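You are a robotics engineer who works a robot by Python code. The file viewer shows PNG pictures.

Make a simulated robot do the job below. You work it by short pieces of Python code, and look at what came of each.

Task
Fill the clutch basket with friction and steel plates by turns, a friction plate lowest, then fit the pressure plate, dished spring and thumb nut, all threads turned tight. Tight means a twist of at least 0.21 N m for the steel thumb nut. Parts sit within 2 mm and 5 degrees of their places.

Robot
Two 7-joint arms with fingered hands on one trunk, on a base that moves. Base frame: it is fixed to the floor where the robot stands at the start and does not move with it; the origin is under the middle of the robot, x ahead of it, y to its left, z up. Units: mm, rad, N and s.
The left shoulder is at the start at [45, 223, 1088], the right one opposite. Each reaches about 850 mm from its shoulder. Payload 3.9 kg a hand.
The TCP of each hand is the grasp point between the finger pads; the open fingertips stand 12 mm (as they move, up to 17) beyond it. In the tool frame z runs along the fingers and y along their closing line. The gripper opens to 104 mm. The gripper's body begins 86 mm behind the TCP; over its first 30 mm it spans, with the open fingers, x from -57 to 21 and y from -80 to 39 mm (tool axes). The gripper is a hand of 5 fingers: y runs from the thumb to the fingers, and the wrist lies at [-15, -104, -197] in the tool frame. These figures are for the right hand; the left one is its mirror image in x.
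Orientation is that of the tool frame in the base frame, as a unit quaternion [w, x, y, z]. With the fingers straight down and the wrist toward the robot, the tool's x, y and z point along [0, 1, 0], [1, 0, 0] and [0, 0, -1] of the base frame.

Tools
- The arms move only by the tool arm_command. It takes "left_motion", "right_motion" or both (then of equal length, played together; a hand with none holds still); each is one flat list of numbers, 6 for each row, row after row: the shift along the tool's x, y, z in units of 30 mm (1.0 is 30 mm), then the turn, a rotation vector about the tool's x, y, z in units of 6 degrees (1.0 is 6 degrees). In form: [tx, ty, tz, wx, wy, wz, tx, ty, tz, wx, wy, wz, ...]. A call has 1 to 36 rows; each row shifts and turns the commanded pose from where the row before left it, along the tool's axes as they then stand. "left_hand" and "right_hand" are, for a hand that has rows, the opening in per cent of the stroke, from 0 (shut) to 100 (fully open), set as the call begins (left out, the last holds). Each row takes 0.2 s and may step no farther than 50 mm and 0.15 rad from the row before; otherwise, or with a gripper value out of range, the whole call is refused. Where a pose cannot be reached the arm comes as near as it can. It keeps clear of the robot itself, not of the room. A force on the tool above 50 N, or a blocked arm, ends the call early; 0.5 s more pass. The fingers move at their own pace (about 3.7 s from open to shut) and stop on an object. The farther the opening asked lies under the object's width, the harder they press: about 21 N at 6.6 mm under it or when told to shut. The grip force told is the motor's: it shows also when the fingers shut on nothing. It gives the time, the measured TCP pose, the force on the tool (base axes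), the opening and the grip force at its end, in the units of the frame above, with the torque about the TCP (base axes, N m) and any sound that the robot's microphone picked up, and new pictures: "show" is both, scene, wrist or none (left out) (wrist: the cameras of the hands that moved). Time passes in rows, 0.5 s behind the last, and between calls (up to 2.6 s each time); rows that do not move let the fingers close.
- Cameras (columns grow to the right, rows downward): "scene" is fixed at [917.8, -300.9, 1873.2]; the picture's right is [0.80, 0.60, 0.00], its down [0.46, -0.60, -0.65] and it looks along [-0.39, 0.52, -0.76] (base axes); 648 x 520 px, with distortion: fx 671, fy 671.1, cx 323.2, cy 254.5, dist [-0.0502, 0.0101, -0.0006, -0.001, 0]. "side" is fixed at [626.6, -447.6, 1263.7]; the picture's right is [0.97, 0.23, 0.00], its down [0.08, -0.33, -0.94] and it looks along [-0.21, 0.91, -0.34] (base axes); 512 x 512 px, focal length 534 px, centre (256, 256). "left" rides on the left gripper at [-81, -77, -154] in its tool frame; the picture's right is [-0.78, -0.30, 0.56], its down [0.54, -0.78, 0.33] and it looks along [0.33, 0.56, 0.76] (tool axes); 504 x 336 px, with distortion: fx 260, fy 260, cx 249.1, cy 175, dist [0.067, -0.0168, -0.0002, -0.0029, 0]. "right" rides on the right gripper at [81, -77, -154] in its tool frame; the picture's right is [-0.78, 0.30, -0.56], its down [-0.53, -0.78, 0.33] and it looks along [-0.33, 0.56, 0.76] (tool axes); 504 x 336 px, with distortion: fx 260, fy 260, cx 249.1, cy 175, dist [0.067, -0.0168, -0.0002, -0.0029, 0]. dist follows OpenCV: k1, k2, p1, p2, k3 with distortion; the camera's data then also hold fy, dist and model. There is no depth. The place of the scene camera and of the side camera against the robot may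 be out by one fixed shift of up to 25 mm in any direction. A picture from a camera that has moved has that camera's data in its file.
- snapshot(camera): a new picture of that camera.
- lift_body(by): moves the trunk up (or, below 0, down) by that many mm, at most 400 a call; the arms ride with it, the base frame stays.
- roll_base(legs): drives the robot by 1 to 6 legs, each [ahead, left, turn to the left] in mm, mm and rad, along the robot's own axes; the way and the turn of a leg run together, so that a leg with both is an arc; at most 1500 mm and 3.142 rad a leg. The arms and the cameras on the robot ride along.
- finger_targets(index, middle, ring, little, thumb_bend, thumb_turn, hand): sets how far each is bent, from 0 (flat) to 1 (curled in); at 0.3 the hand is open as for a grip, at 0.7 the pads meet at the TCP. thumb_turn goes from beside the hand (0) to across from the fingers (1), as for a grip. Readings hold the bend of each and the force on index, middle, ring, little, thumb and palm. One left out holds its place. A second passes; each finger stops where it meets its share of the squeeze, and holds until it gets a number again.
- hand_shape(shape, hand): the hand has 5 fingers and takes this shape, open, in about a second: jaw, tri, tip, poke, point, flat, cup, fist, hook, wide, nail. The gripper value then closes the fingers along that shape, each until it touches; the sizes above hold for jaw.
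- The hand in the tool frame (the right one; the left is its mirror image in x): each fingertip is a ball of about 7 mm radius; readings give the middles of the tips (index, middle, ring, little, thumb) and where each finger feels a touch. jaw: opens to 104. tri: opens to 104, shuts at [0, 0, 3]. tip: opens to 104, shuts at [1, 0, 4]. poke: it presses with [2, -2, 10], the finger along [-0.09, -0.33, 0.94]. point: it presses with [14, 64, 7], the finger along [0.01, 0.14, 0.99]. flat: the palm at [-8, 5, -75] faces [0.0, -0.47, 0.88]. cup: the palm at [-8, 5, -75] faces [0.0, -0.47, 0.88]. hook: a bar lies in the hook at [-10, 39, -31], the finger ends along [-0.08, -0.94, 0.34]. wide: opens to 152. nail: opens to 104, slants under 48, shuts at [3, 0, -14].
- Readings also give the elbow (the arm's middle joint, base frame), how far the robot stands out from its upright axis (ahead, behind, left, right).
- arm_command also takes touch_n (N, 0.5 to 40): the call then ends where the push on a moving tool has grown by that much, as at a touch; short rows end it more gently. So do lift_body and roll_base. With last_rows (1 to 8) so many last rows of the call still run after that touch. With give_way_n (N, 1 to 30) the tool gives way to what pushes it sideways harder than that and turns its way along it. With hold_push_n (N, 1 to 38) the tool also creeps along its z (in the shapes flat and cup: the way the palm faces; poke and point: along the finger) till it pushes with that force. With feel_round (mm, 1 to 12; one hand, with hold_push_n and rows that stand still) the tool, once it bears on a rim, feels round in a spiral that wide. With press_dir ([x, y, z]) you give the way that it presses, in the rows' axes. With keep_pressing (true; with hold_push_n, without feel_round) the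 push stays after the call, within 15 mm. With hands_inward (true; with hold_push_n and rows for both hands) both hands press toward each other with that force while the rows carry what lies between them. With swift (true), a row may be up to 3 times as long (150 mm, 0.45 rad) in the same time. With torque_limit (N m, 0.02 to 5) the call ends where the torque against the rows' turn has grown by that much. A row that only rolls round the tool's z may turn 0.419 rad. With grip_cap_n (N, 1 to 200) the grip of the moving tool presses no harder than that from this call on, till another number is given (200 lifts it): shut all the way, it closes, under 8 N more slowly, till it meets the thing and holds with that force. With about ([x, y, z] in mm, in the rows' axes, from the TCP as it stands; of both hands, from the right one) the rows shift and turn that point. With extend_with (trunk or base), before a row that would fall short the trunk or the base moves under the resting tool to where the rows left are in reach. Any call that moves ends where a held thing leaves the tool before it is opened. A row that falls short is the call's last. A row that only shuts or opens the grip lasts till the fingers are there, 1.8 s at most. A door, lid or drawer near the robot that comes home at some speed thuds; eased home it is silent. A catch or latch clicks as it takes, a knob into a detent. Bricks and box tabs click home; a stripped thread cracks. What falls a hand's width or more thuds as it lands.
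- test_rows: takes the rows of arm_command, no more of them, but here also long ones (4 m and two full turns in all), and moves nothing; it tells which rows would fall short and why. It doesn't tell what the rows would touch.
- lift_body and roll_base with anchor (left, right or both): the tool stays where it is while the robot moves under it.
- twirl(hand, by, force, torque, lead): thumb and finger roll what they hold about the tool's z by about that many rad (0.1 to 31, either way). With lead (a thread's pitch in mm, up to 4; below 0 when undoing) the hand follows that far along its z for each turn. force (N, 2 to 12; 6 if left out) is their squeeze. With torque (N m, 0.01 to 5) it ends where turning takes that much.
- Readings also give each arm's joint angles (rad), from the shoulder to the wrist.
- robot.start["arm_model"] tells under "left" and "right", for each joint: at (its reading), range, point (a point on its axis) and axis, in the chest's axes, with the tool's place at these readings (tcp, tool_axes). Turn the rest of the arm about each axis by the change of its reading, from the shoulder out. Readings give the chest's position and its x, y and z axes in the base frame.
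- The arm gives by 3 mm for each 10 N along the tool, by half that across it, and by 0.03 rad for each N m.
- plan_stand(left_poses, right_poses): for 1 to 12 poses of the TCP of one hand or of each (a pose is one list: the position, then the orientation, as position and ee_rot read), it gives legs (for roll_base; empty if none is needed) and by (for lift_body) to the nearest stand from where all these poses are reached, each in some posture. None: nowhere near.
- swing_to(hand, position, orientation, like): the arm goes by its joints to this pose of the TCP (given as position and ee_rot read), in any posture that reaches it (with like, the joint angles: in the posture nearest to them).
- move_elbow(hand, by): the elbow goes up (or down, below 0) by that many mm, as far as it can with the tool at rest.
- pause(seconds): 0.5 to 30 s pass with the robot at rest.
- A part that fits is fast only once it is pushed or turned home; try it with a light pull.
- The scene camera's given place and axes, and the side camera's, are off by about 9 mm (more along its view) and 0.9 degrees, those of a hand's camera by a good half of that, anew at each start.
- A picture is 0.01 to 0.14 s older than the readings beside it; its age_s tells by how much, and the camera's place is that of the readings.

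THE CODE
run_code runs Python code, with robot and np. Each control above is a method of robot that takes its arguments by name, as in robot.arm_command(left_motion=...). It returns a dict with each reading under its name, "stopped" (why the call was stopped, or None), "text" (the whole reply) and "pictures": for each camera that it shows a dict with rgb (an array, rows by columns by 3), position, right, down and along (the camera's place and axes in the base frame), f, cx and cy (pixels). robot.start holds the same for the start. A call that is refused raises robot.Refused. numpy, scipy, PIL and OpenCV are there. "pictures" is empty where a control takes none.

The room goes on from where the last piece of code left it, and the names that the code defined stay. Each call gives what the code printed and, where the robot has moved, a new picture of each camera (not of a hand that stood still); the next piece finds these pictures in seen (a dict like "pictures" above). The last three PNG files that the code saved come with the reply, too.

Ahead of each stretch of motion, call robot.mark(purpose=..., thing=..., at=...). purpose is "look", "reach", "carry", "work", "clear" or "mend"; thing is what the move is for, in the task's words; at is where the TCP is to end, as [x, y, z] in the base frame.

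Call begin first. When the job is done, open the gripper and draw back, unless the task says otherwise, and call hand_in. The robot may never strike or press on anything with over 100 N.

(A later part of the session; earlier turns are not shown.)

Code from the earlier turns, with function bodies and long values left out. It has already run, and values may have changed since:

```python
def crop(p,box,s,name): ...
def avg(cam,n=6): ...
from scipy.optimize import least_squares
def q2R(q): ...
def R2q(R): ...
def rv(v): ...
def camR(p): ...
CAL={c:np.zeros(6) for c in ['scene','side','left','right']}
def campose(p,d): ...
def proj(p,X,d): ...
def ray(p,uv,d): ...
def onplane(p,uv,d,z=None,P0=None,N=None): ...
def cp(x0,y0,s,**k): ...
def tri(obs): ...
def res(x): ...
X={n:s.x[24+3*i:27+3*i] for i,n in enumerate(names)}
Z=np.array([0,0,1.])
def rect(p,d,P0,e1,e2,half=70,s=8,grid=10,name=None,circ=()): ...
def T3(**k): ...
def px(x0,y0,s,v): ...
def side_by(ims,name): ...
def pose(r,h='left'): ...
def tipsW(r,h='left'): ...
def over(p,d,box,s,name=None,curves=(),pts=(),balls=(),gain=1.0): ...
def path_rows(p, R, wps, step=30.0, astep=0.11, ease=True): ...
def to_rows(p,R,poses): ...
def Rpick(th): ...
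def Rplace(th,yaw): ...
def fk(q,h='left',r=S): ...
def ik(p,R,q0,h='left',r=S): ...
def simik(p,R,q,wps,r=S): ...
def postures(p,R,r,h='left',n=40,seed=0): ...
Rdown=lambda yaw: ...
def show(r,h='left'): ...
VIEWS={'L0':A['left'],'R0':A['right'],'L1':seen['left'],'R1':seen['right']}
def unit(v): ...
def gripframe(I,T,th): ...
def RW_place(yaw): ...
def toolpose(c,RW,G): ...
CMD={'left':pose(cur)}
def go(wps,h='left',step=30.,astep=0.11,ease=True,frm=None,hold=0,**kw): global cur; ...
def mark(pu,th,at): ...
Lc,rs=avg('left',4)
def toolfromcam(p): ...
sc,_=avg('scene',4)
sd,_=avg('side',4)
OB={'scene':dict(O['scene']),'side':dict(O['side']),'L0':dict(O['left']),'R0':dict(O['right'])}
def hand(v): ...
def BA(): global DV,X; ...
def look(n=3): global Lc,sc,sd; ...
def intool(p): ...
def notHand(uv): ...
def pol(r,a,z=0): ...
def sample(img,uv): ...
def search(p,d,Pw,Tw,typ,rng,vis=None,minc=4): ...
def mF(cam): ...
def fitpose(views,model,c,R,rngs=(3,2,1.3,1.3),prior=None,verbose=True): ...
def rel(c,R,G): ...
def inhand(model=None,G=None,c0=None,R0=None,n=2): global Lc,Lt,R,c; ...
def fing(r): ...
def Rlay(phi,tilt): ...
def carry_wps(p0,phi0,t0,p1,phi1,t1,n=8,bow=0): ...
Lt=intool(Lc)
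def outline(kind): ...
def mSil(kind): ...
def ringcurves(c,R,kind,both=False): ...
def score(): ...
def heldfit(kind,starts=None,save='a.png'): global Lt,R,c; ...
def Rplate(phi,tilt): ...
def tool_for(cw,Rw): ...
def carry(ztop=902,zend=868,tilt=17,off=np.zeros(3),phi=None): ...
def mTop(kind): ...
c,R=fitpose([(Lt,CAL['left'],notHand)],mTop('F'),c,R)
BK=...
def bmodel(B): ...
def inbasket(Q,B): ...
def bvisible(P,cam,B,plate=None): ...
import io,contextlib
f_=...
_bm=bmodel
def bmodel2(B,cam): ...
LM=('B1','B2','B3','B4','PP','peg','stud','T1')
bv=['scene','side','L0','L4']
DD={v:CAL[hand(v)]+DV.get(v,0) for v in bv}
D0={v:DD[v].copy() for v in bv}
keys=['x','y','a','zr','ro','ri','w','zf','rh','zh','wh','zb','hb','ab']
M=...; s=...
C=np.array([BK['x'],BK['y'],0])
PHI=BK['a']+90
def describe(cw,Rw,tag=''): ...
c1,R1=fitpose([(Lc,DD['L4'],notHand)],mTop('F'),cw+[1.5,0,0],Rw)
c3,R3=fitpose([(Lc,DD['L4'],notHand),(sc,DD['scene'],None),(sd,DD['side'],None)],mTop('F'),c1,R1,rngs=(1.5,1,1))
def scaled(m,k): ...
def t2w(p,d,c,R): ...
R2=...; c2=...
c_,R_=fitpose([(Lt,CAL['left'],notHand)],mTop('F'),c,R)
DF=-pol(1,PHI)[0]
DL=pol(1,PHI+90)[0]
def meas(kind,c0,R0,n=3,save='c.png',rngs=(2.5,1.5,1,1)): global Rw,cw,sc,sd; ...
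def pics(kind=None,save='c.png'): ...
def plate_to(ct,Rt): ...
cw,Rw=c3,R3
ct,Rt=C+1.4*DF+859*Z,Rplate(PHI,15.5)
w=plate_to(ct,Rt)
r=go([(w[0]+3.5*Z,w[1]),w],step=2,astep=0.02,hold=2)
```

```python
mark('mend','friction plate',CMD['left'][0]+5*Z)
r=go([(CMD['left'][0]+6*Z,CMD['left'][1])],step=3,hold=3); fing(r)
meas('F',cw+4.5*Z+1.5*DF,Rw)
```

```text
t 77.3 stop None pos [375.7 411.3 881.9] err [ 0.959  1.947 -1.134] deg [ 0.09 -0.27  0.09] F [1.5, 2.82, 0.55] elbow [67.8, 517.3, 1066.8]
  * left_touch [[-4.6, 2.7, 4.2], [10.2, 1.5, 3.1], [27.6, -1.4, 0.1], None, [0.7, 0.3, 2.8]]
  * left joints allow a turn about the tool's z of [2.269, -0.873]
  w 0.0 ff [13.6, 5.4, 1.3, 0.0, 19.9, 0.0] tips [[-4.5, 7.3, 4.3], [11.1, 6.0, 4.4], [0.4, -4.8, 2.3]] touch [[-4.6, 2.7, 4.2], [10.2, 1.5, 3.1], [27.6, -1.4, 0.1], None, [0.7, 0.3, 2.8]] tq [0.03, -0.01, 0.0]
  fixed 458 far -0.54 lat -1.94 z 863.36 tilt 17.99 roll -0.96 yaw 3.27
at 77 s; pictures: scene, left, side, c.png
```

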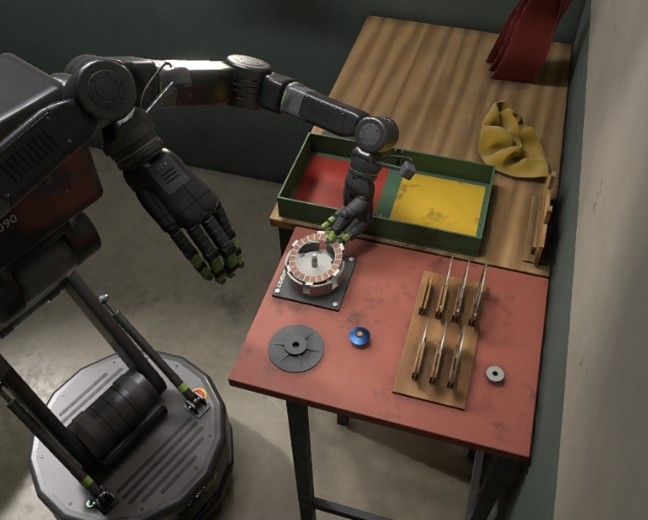

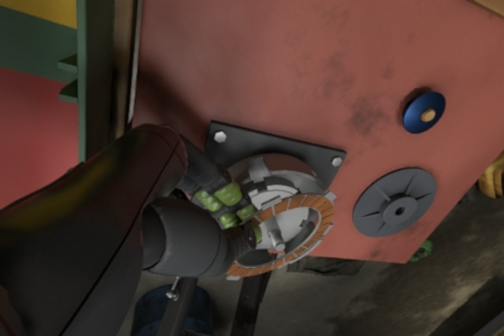

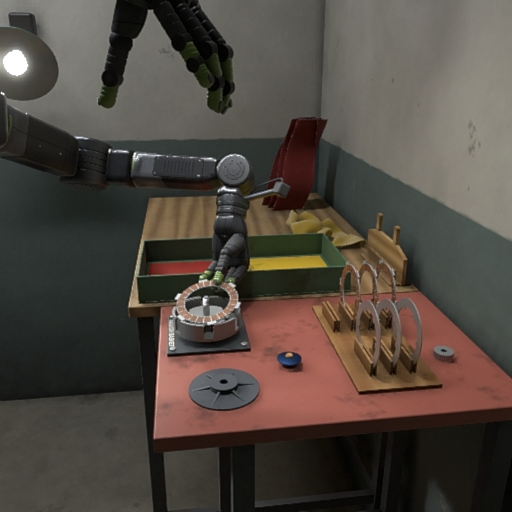

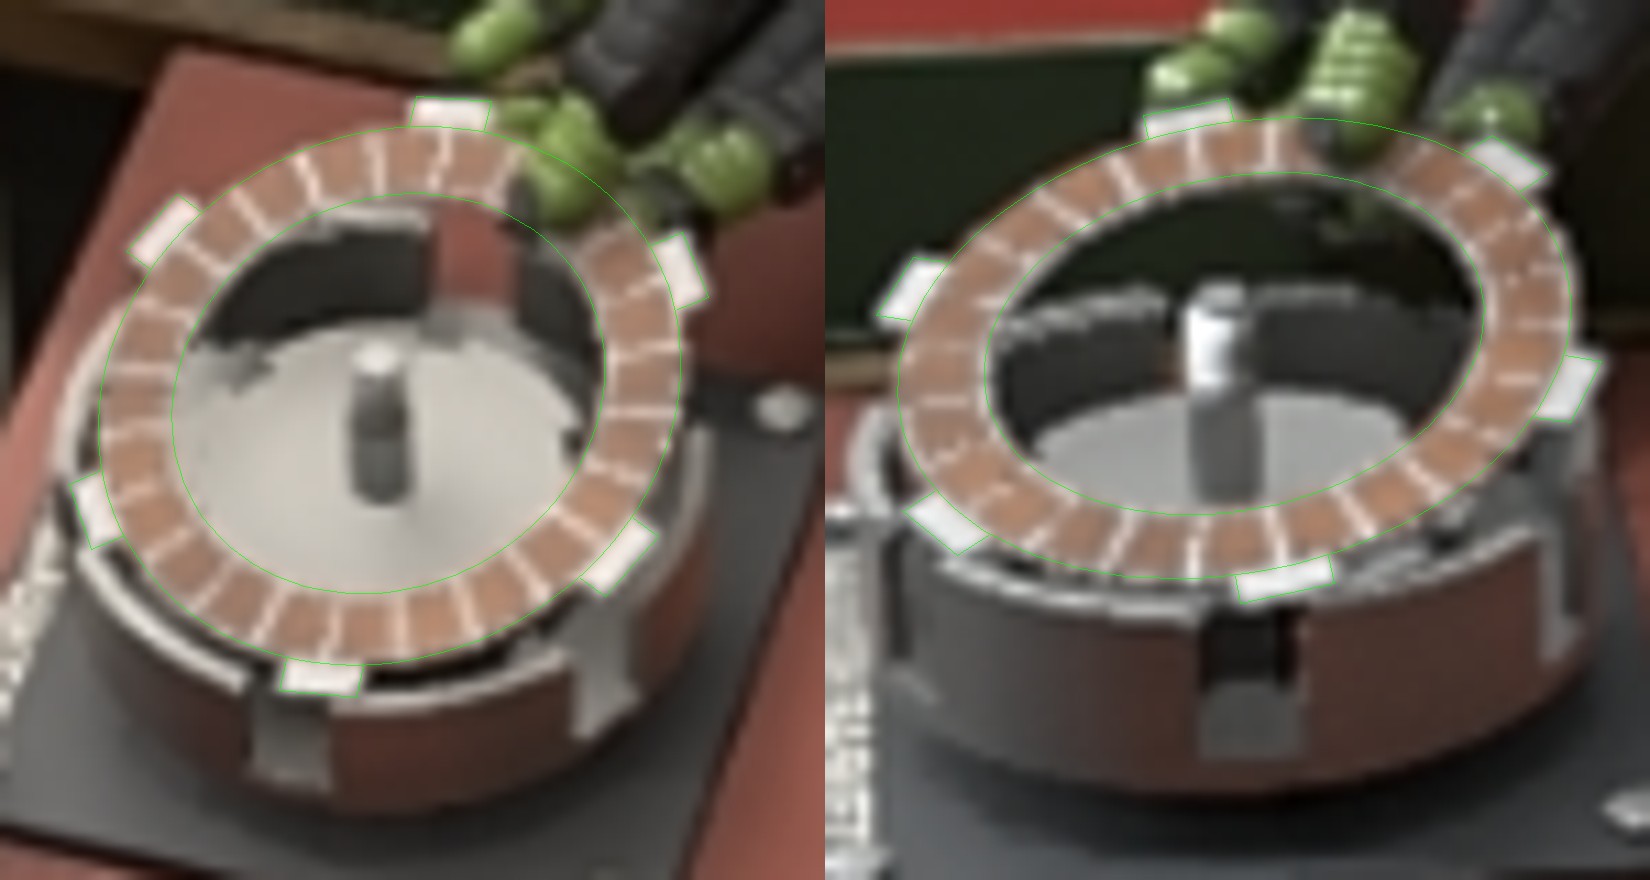

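```python
p_,R_=CMD['left']
cw=cw+1.2*DF+0.4*DL
ct,Rt=C+0.5*DF+864.5*Z,Rplate(PHI,16)
w=plate_to(ct,Rt); mark('mend','friction plate',w[0])
r=go([(p_-3*DF,R_),(w[0]-2*DF+1.5*Z,w[1]),w],step=1.8,astep=0.02,hold=3); fing(r)
meas('F',ct,Rt)
```

```text
t 79.8 stop None pos [375.4 410.2 881.6] err [-0.562  0.346 -0.92 ] deg [ 0.26 -0.04  0.29] F [-0.32, 0.07, -0.17] elbow [79.7, 511.6, 1060.0]
  * left_touch [[-4.0, 3.2, 4.1], [10.6, 1.1, 3.1], [26.0, -1.9, 0.9], None, [1.0, -1.8, 3.2]]
  * left joints allow a turn about the tool's z of [2.094, -0.873]
  w 0.0 ff [13.1, 4.6, 1.9, 0.0, 19.3, 0.0] tips [[-4.5, 7.3, 4.3], [11.1, 6.0, 4.4], [1.0, -5.3, 2.3]] touch [[-4.0, 3.2, 4.1], [10.6, 1.1, 3.1], [26.0, -1.9, 0.9], None, [1.0, -1.8, 3.2]] tq [0.01, 0.03, -0.02]
  fixed 478 far 0.56 lat 2.47 z 864.82 tilt 15.31 roll 0.34 yaw -1.47
at 80 s; pictures: scene, left, side, c.png
```

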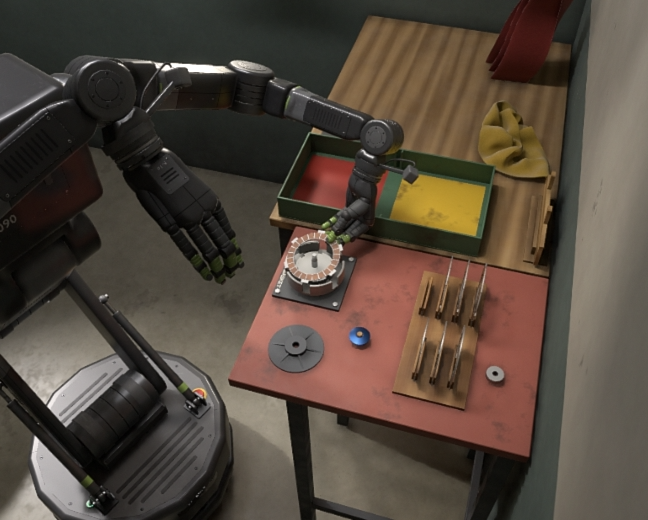

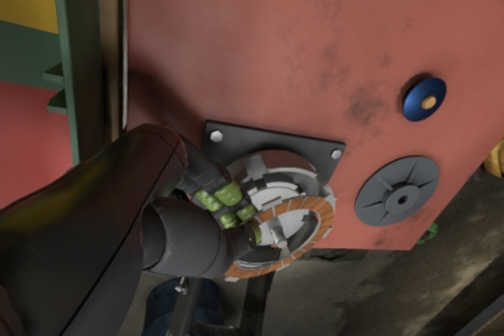

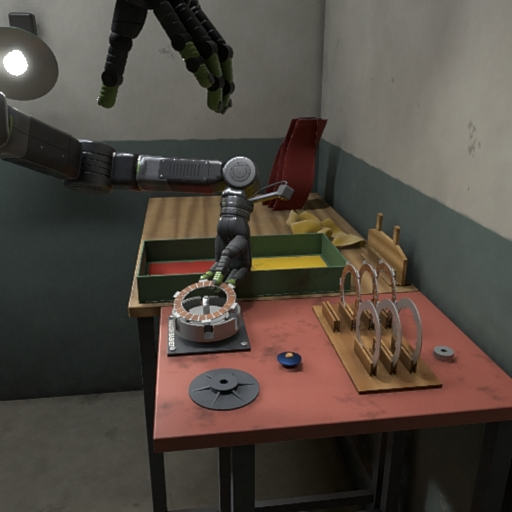

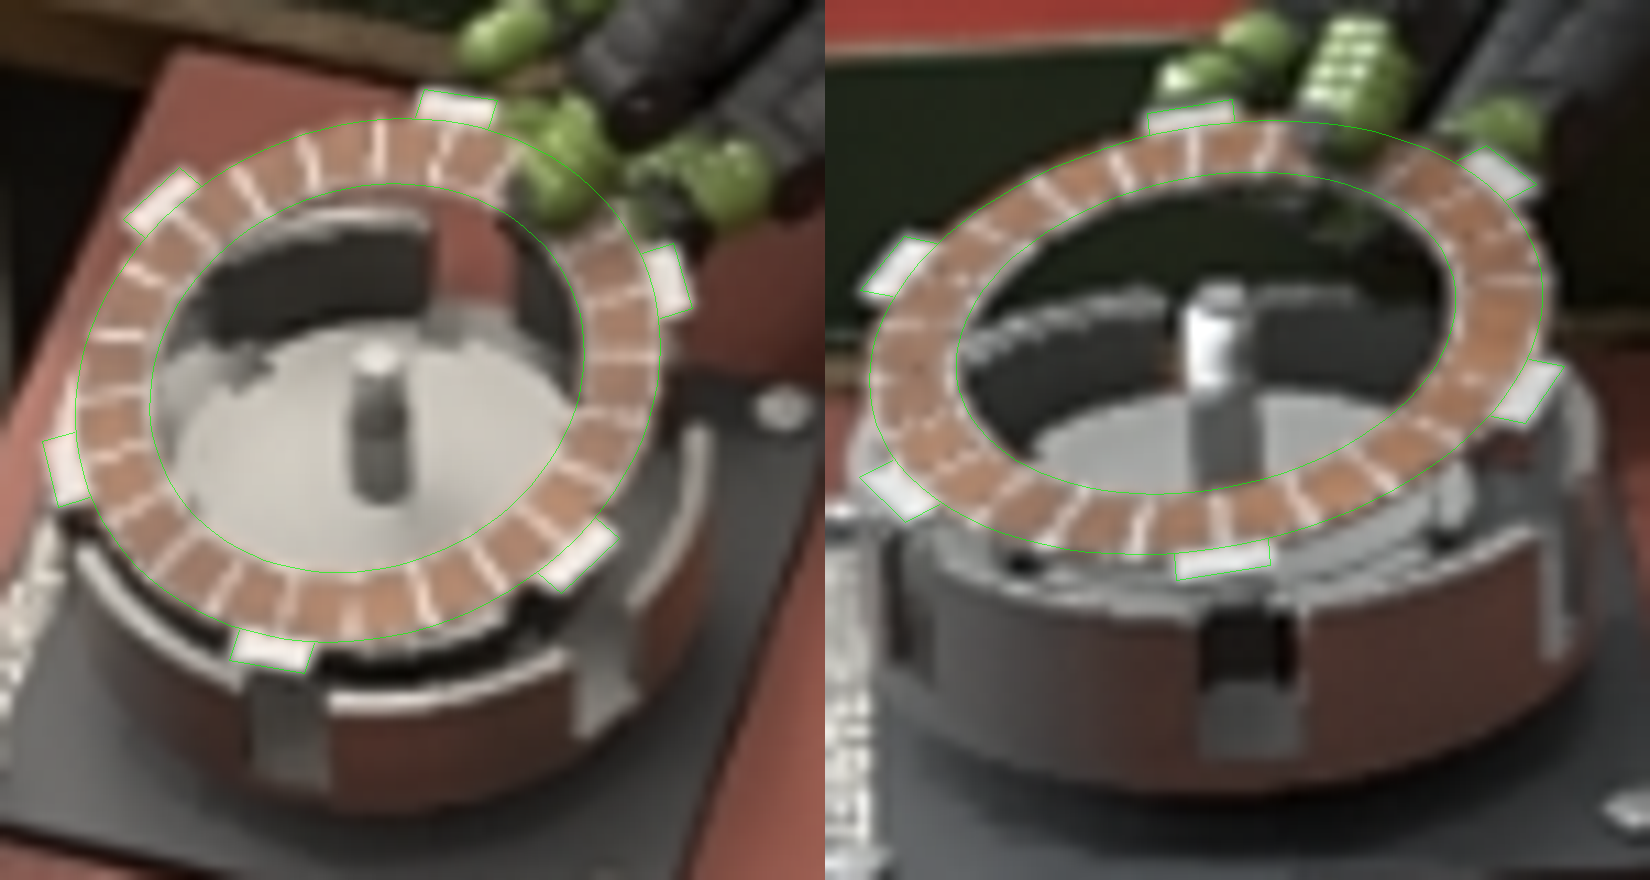

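```python
def errs():
    n=-Rw[:,2]; ax=np.cross(n,Z); Rf=rv(unit(ax)*np.arcsin(np.linalg.norm(ax)))@Rw
    return (cw-C)@DF,(cw-C)@DL,(np.degrees(np.arctan2(Rf[1,1],Rf[0,1]))-BK['a']+30)%60-30
ct,Rt=C+1.4*DF+863*Z,Rplate(PHI,15.3)
w=plate_to(ct,Rt); mark('carry','friction plate',w[0]-8*Z)
r=go([w],step=1.8,astep=0.02,hold=3); meas('F',ct,Rt)
fa,la,ya=errs()
if abs(la-0.87*ya)<1.0 and abs(ya)<0.8:
    ct=C+1.4*DF+857*Z; w=plate_to(ct,Rt)
    r=go([(w[0]+5*Z,w[1]),w],step=1.5,touch_n=2.5,hold=3); fing(r); meas('F',ct,Rt)
```

```text
t 81.2 stop None pos [377.1 409.5 879.3] err [ 0.005  0.525 -1.394] deg [ 0.18  0.   -0.01] F [0.12, 0.28, -0.13] elbow [76.5, 513.7, 1061.1]
  * left_touch [[-4.8, 2.8, 3.9], [10.6, 0.6, 2.4], [26.0, -1.8, 1.5], None, [1.1, -1.4, 2.2]]
  * left joints allow a turn about the tool's z of [2.094, -0.873]
  fixed 459 far 2.05 lat -0.21 z 863.37 tilt 15.49 roll 0.02 yaw -0.29
t 83.0 stop stopped in row 7 (left hand): the force on the tool changed by as much as was asked; the commanded pose now lies on the row's line, as far along as the tool got pos [376.4 410.4 877.2] err [-0.346  0.632  3.025] deg [-0.09 -0.15  0.12] F [0.2, 0.2, 0.1] elbow [76.7, 514.3, 1060.1]
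  * left_touch [[-3.6, 2.7, 3.6], [10.2, 0.1, 3.1], [26.4, -1.5, 0.5], None, [0.3, -1.5, 3.4]]
  * left joints allow a turn about the tool's z of [2.094, -0.873]
  * stopped in row 7 (left hand) the force on the tool changed by as much as was asked; the commanded pose now lies on the row's line, as far along as the tool got
  w 0.0 ff [12.9, 5.3, 1.7, 0.1, 19.4, 0.1] tips [[-4.5, 7.3, 4.3], [11.1, 6.0, 4.4], [-0.6, -6.8, 2.1]] touch [[-3.6, 2.7, 3.6], [10.2, 0.1, 3.1], [26.4, -1.5, 0.5], None, [0.3, -1.5, 3.4]] tq [0.0, -0.01, 0.0]
  fixed 466 far 0.64 lat 0.08 z 859.48 tilt 15.15 roll -0.68 yaw 0.05
at 83 s; pictures: scene, left, side, c.png
```

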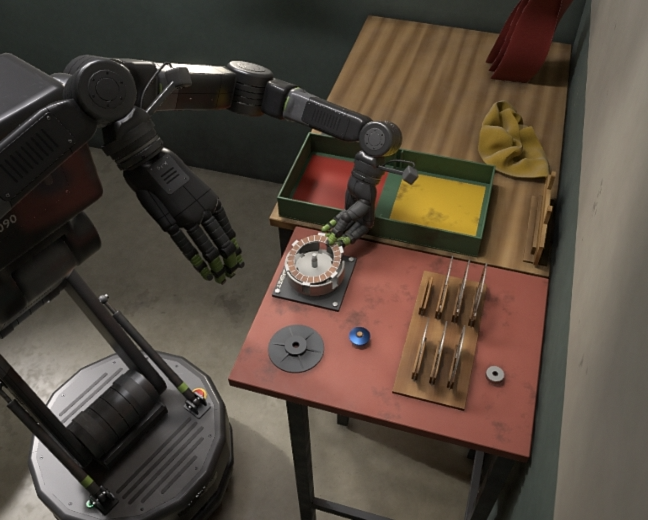

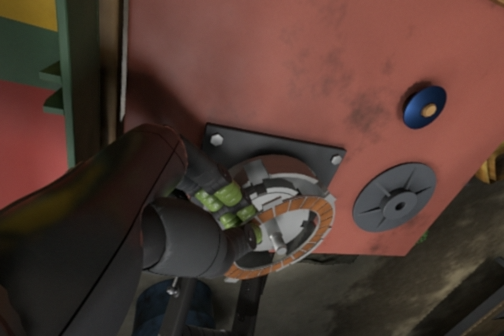

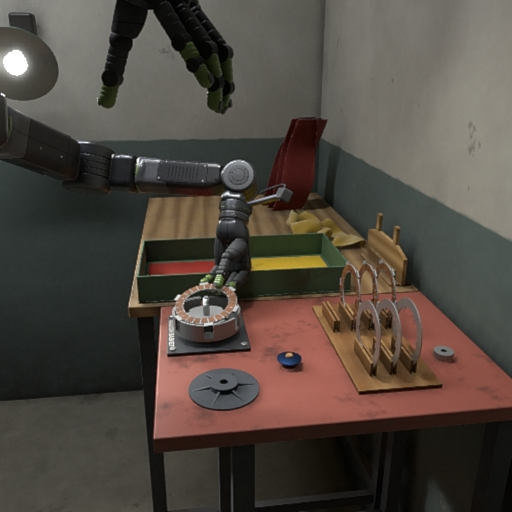

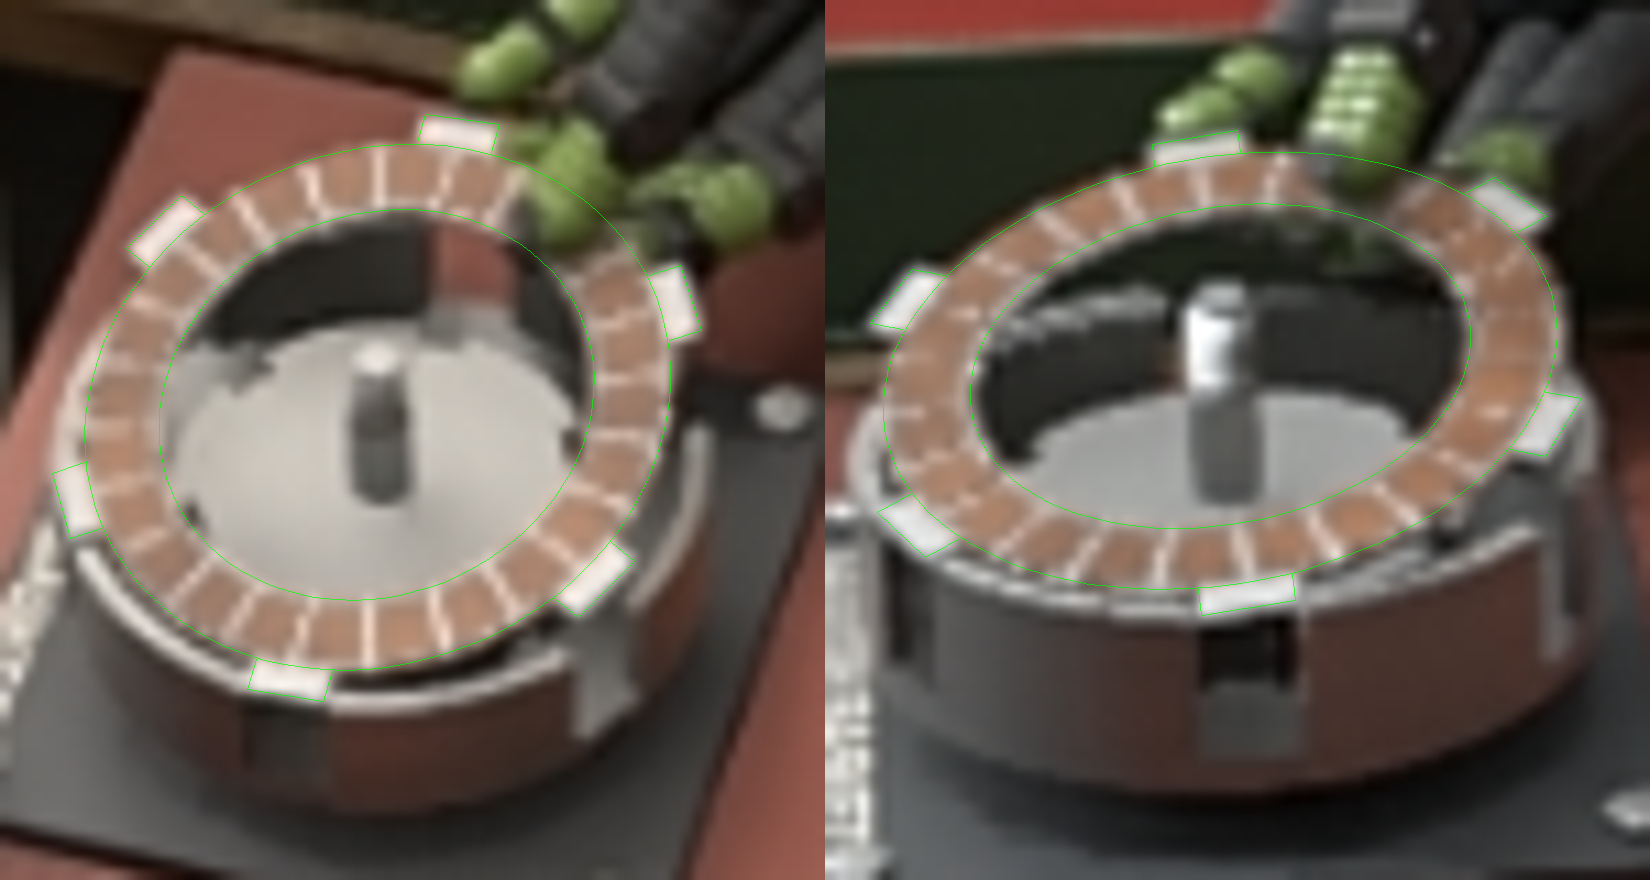

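```python
p_,R_=CMD['left']
r=go([(p_-4*Z+0.4*DF,R_)],step=2,hold=3); fing(r); meas('F',cw-4*Z,Rw)
```

```text
t 84.7 stop None pos [375.1 411.1 875.2] err [-1.238  1.095  2.   ] deg [ 0.13 -0.2   0.15] F [0.31, 1.44, 6.79] elbow [75.7, 513.4, 1054.1]
  * left_touch [[-4.8, 1.8, 4.5], [9.7, -0.2, 2.9], [25.7, -2.7, 0.4], None, [1.0, -2.2, 2.8]]
  * left joints allow a turn about the tool's z of [2.094, -0.873]
  w 0.0 ff [12.3, 15.5, 0.6, 0.0, 21.1, 0.0] tips [[-4.5, 7.3, 4.3], [11.4, 4.2, 2.7], [-0.6, -6.8, 2.1]] touch [[-4.8, 1.8, 4.5], [9.7, -0.2, 2.9], [25.7, -2.7, 0.4], None, [1.0, -2.2, 2.8]] tq [0.14, 0.03, -0.01]
  fixed 457 far 0.70 lat 1.12 z 857.82 tilt 15.77 roll -1.69 yaw -0.19
at 85 s; pictures: scene, side, c.png
```

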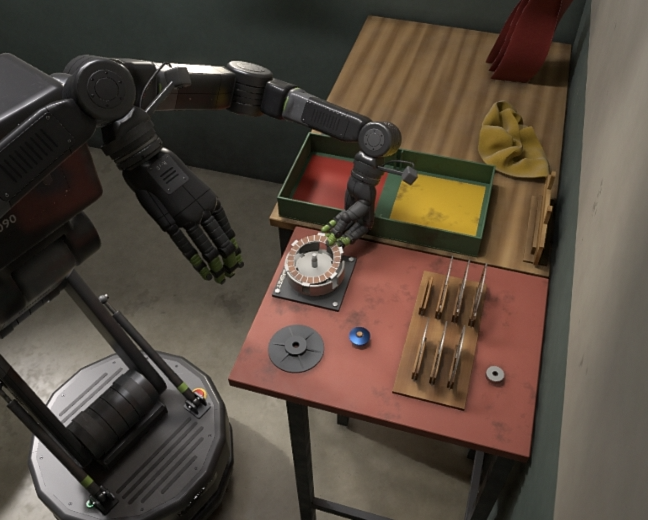

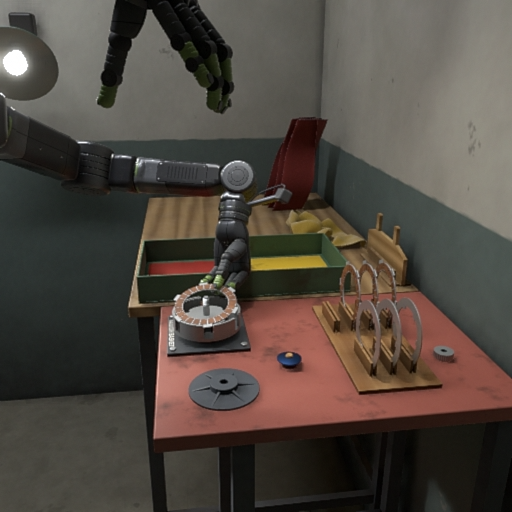

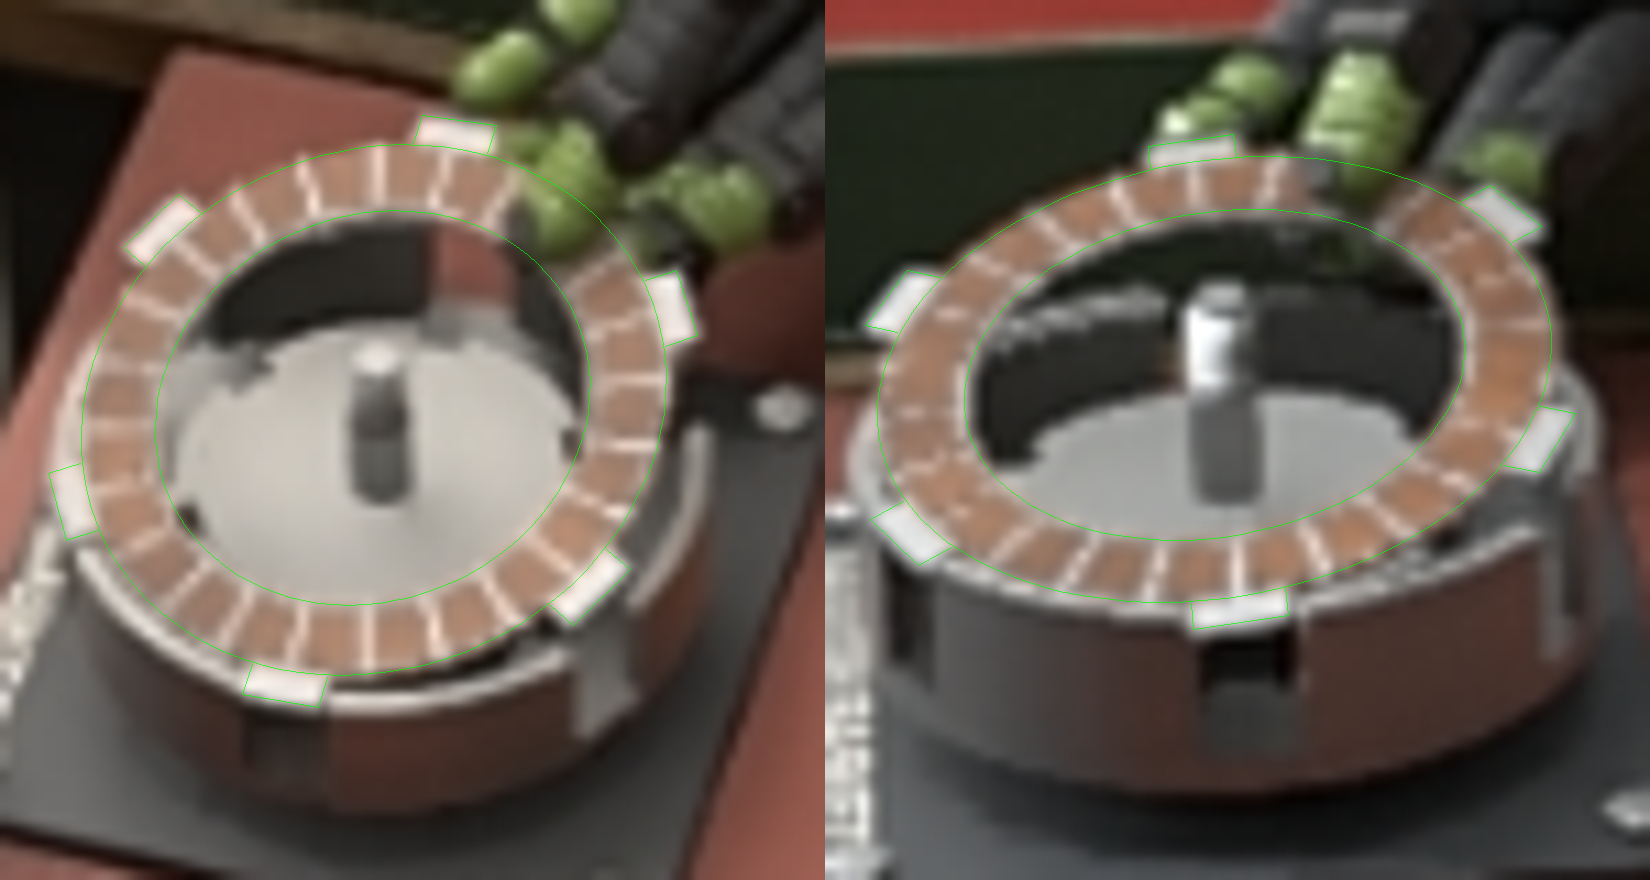

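```python
cw=C+1.0*DF+0.2*DL+855.7*Z; Rw=rv(DF*np.radians(-0.0))@Rplate(PHI,15.3)
ct,Rt=C+2.0*DF+855.2*Z,Rplate(PHI,19)
w=plate_to(ct,Rt); mark('carry','friction plate',w[0])
r=go([w],step=1.5,astep=0.02,hold=3); fing(r); meas('F',ct,Rt)
```

```text
t 86.6 stop None pos [376.3 407.6 874.3] err [ 0.109 -0.172 -1.448] deg [-0.14  0.19  0.1 ] F [-0.65, 0.19, 1.72] elbow [76.4, 512.4, 1063.1]
  * left_touch [[-5.1, 3.0, 4.2], [10.2, 0.2, 3.3], [25.7, -3.4, -0.2], None, [0.9, -1.2, 3.1]]
  * left joints allow a turn about the tool's z of [2.094, -1.047]
  w 0.0 ff [12.9, 8.3, 1.2, 0.0, 19.8, 0.0] tips [[-4.5, 7.3, 4.3], [11.3, 4.6, 3.1], [-0.6, -6.8, 2.1]] touch [[-5.1, 3.0, 4.2], [10.2, 0.2, 3.3], [25.7, -3.4, -0.2], None, [0.9, -1.2, 3.1]] tq [0.04, 0.05, 0.0]
  fixed 457 far 2.14 lat 0.38 z 855.04 tilt 19.47 roll -1.33 yaw 0.04
at 87 s; pictures: scene, left, side, c.png
```

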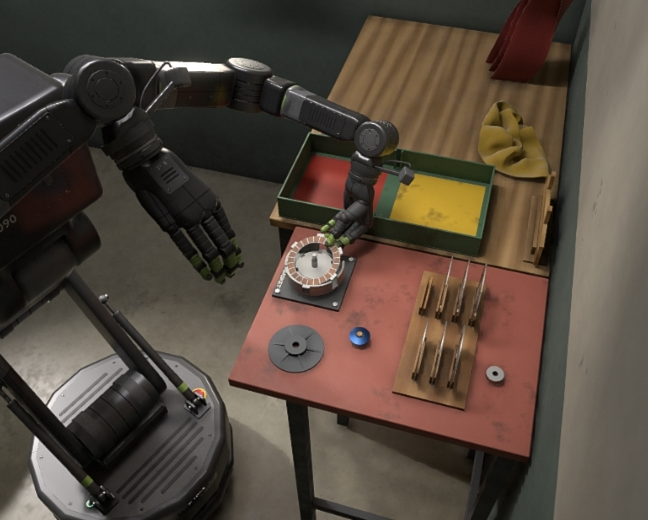

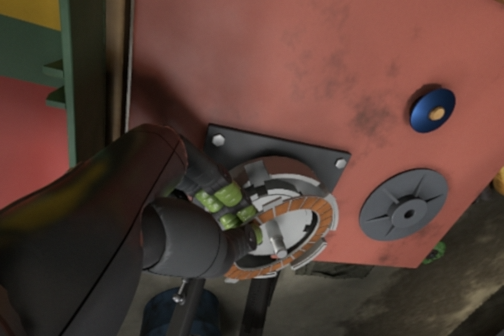

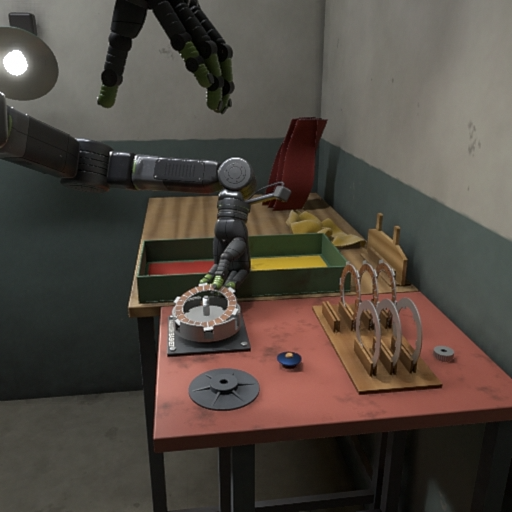

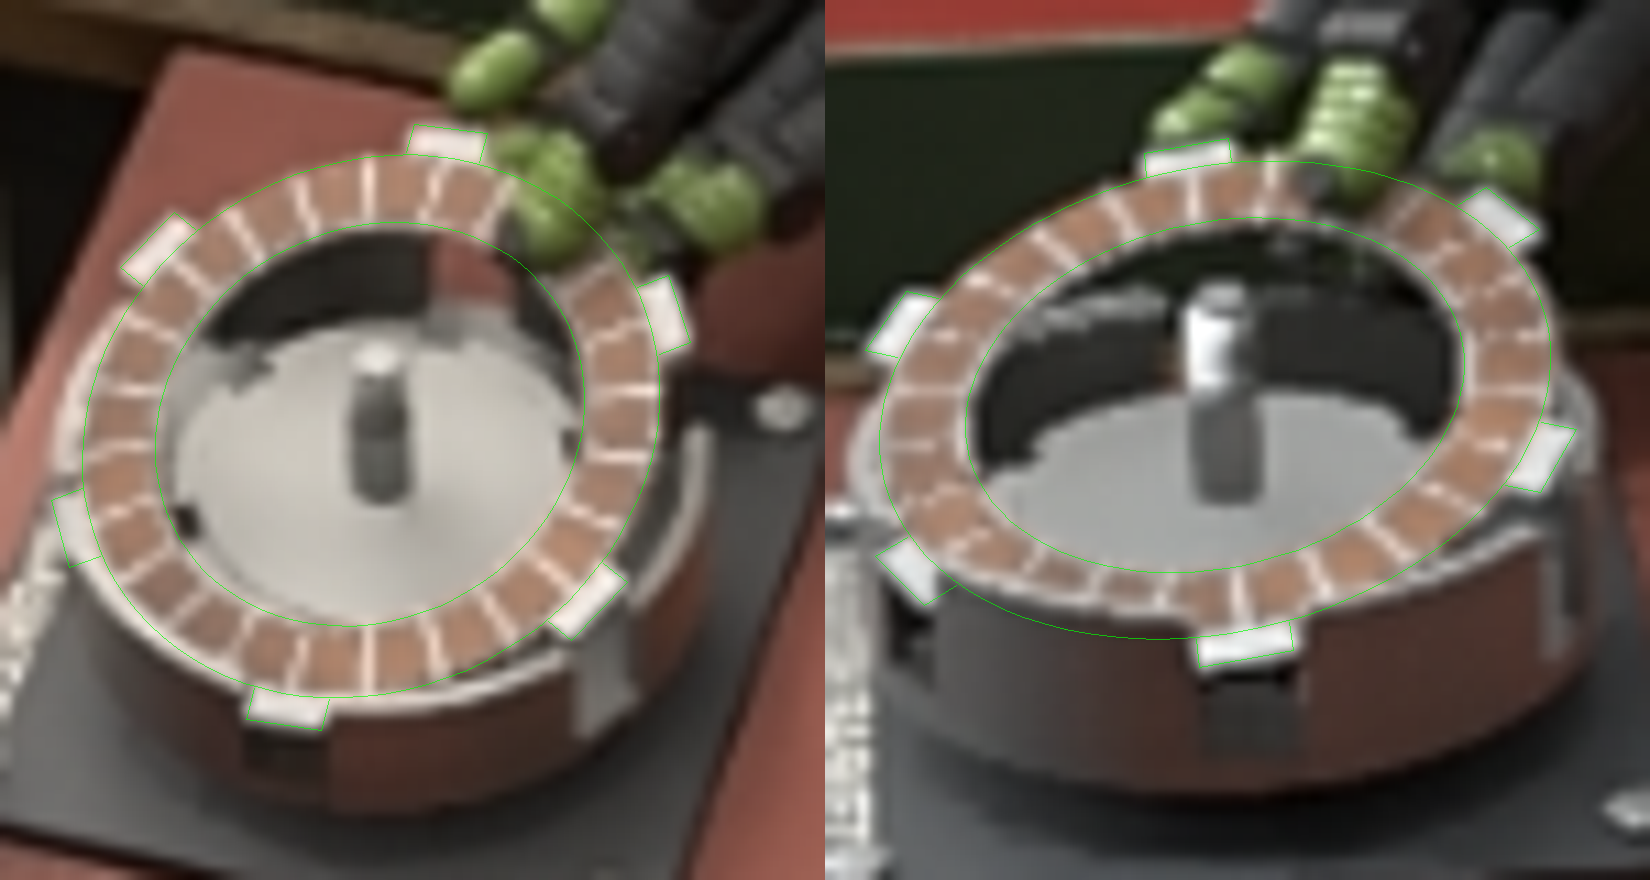

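```python
REL={'F1':(CMD['left'][0].copy(),CMD['left'][1].copy())}
mark('clear','friction plate',CMD['left'][0]-25*DF)
cur=r=robot.finger_targets(thumb_bend=0.6,hand='left'); fing(r); print(r['left_mean force'],r['left_fingertips'],r['stopped'])
meas('F',C+4*DF+851*Z,Rplate(PHI,23),rngs=(3,2.5,1.5,1,1))
```

```text
w 14.4 ff [0.0, 1.0, 0.0, 0.0, 0.0, 0.0] tips [[-4.5, 7.3, 4.3], [11.1, 4.2, 3.1], [1.9, -21.7, 2.7]] touch [None, [11.5, 26.4, -4.1], None, None, None] tq [0.06, 0.0, 0.02]
[-0.06, 0.3, 1.07] [[-4.5, 7.3, 4.3], [11.1, 4.2, 3.1], [27.3, 2.0, 0.3], [42.1, 2.9, -12.3], [1.9, -21.7, 2.7]] None
  fixed 441 far 3.47 lat 0.18 z 851.50 tilt 25.44 roll 2.56 yaw -0.07
at 88 s; pictures: scene, left, side, c.png
```

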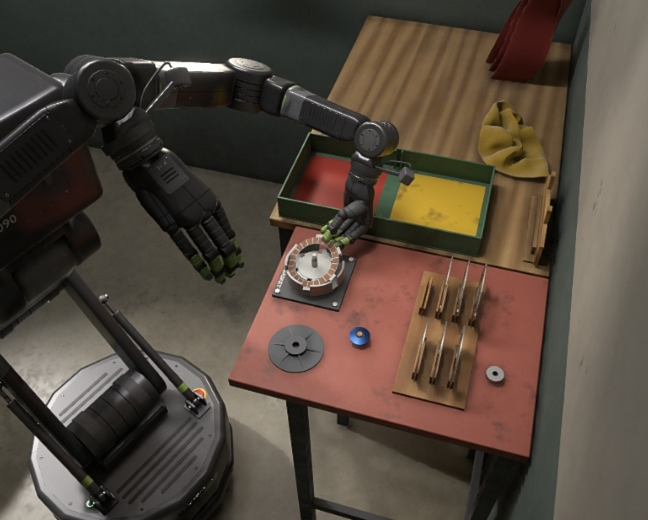

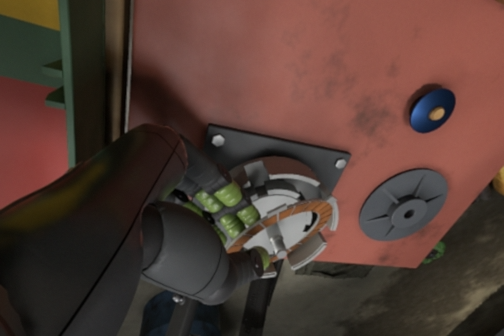

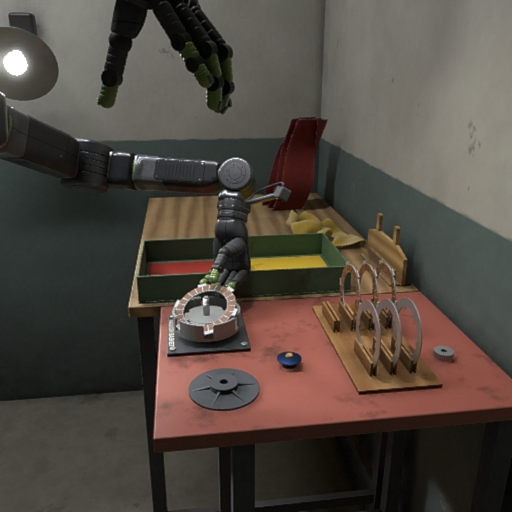

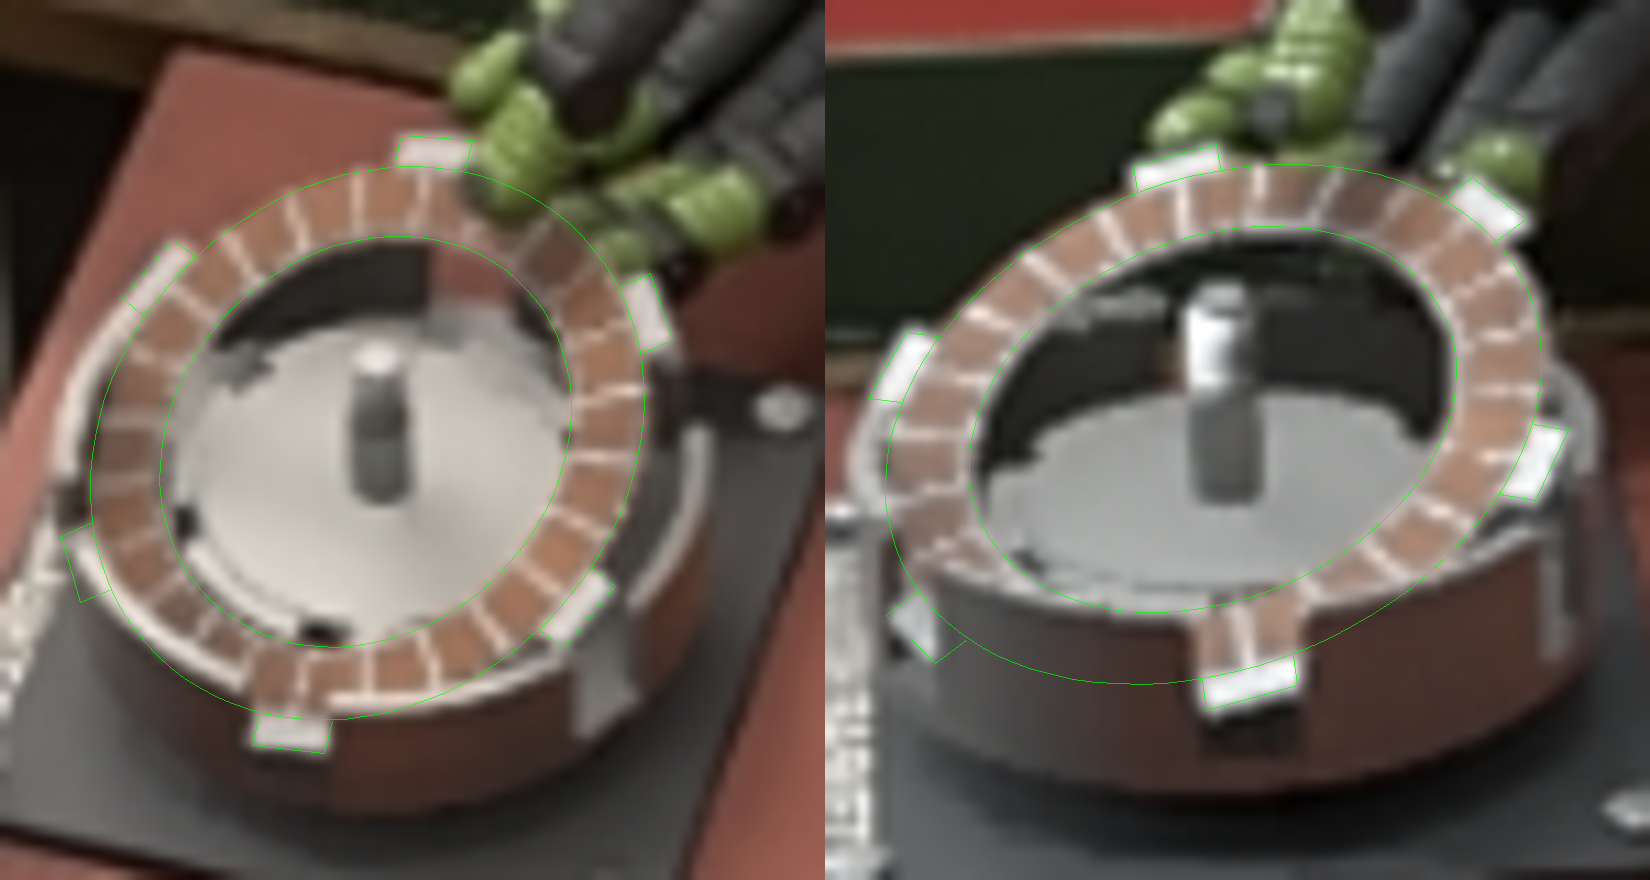

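```python
p_,R_=CMD['left']
mark('clear','friction plate',p_-24*DF)
r=go([(p_-5*DF+0.5*Z,R_),(p_-16*DF-5*Z,R_),(p_-24*DF-3*Z,R_)],step=5); fing(r)
look(3); pics(); over(Lc,CAL['left'],(200,130,400,300),7,'a.png',gain=1.3)
```

```text
t 89.5 stop None pos [379.7 431.5 872. ] err [-0.205  0.017 -0.748] deg [-0.3   0.2   0.08] F [0.5, 0.1, 0.6] elbow [83.8, 515.2, 1063.2]
  * left joints allow a turn about the tool's z of [1.92, -0.873]
  w 12.7 ff [0.0, 0.0, 0.0, 0.0, 0.0, 0.1] tips [[-4.5, 7.3, 4.3], [11.3, 5.0, 3.6], [2.3, -20.5, 3.0]] touch None tq [-0.01, -0.03, 0.0]
at 89 s; pictures: scene, left, side, c.png, a.png
```

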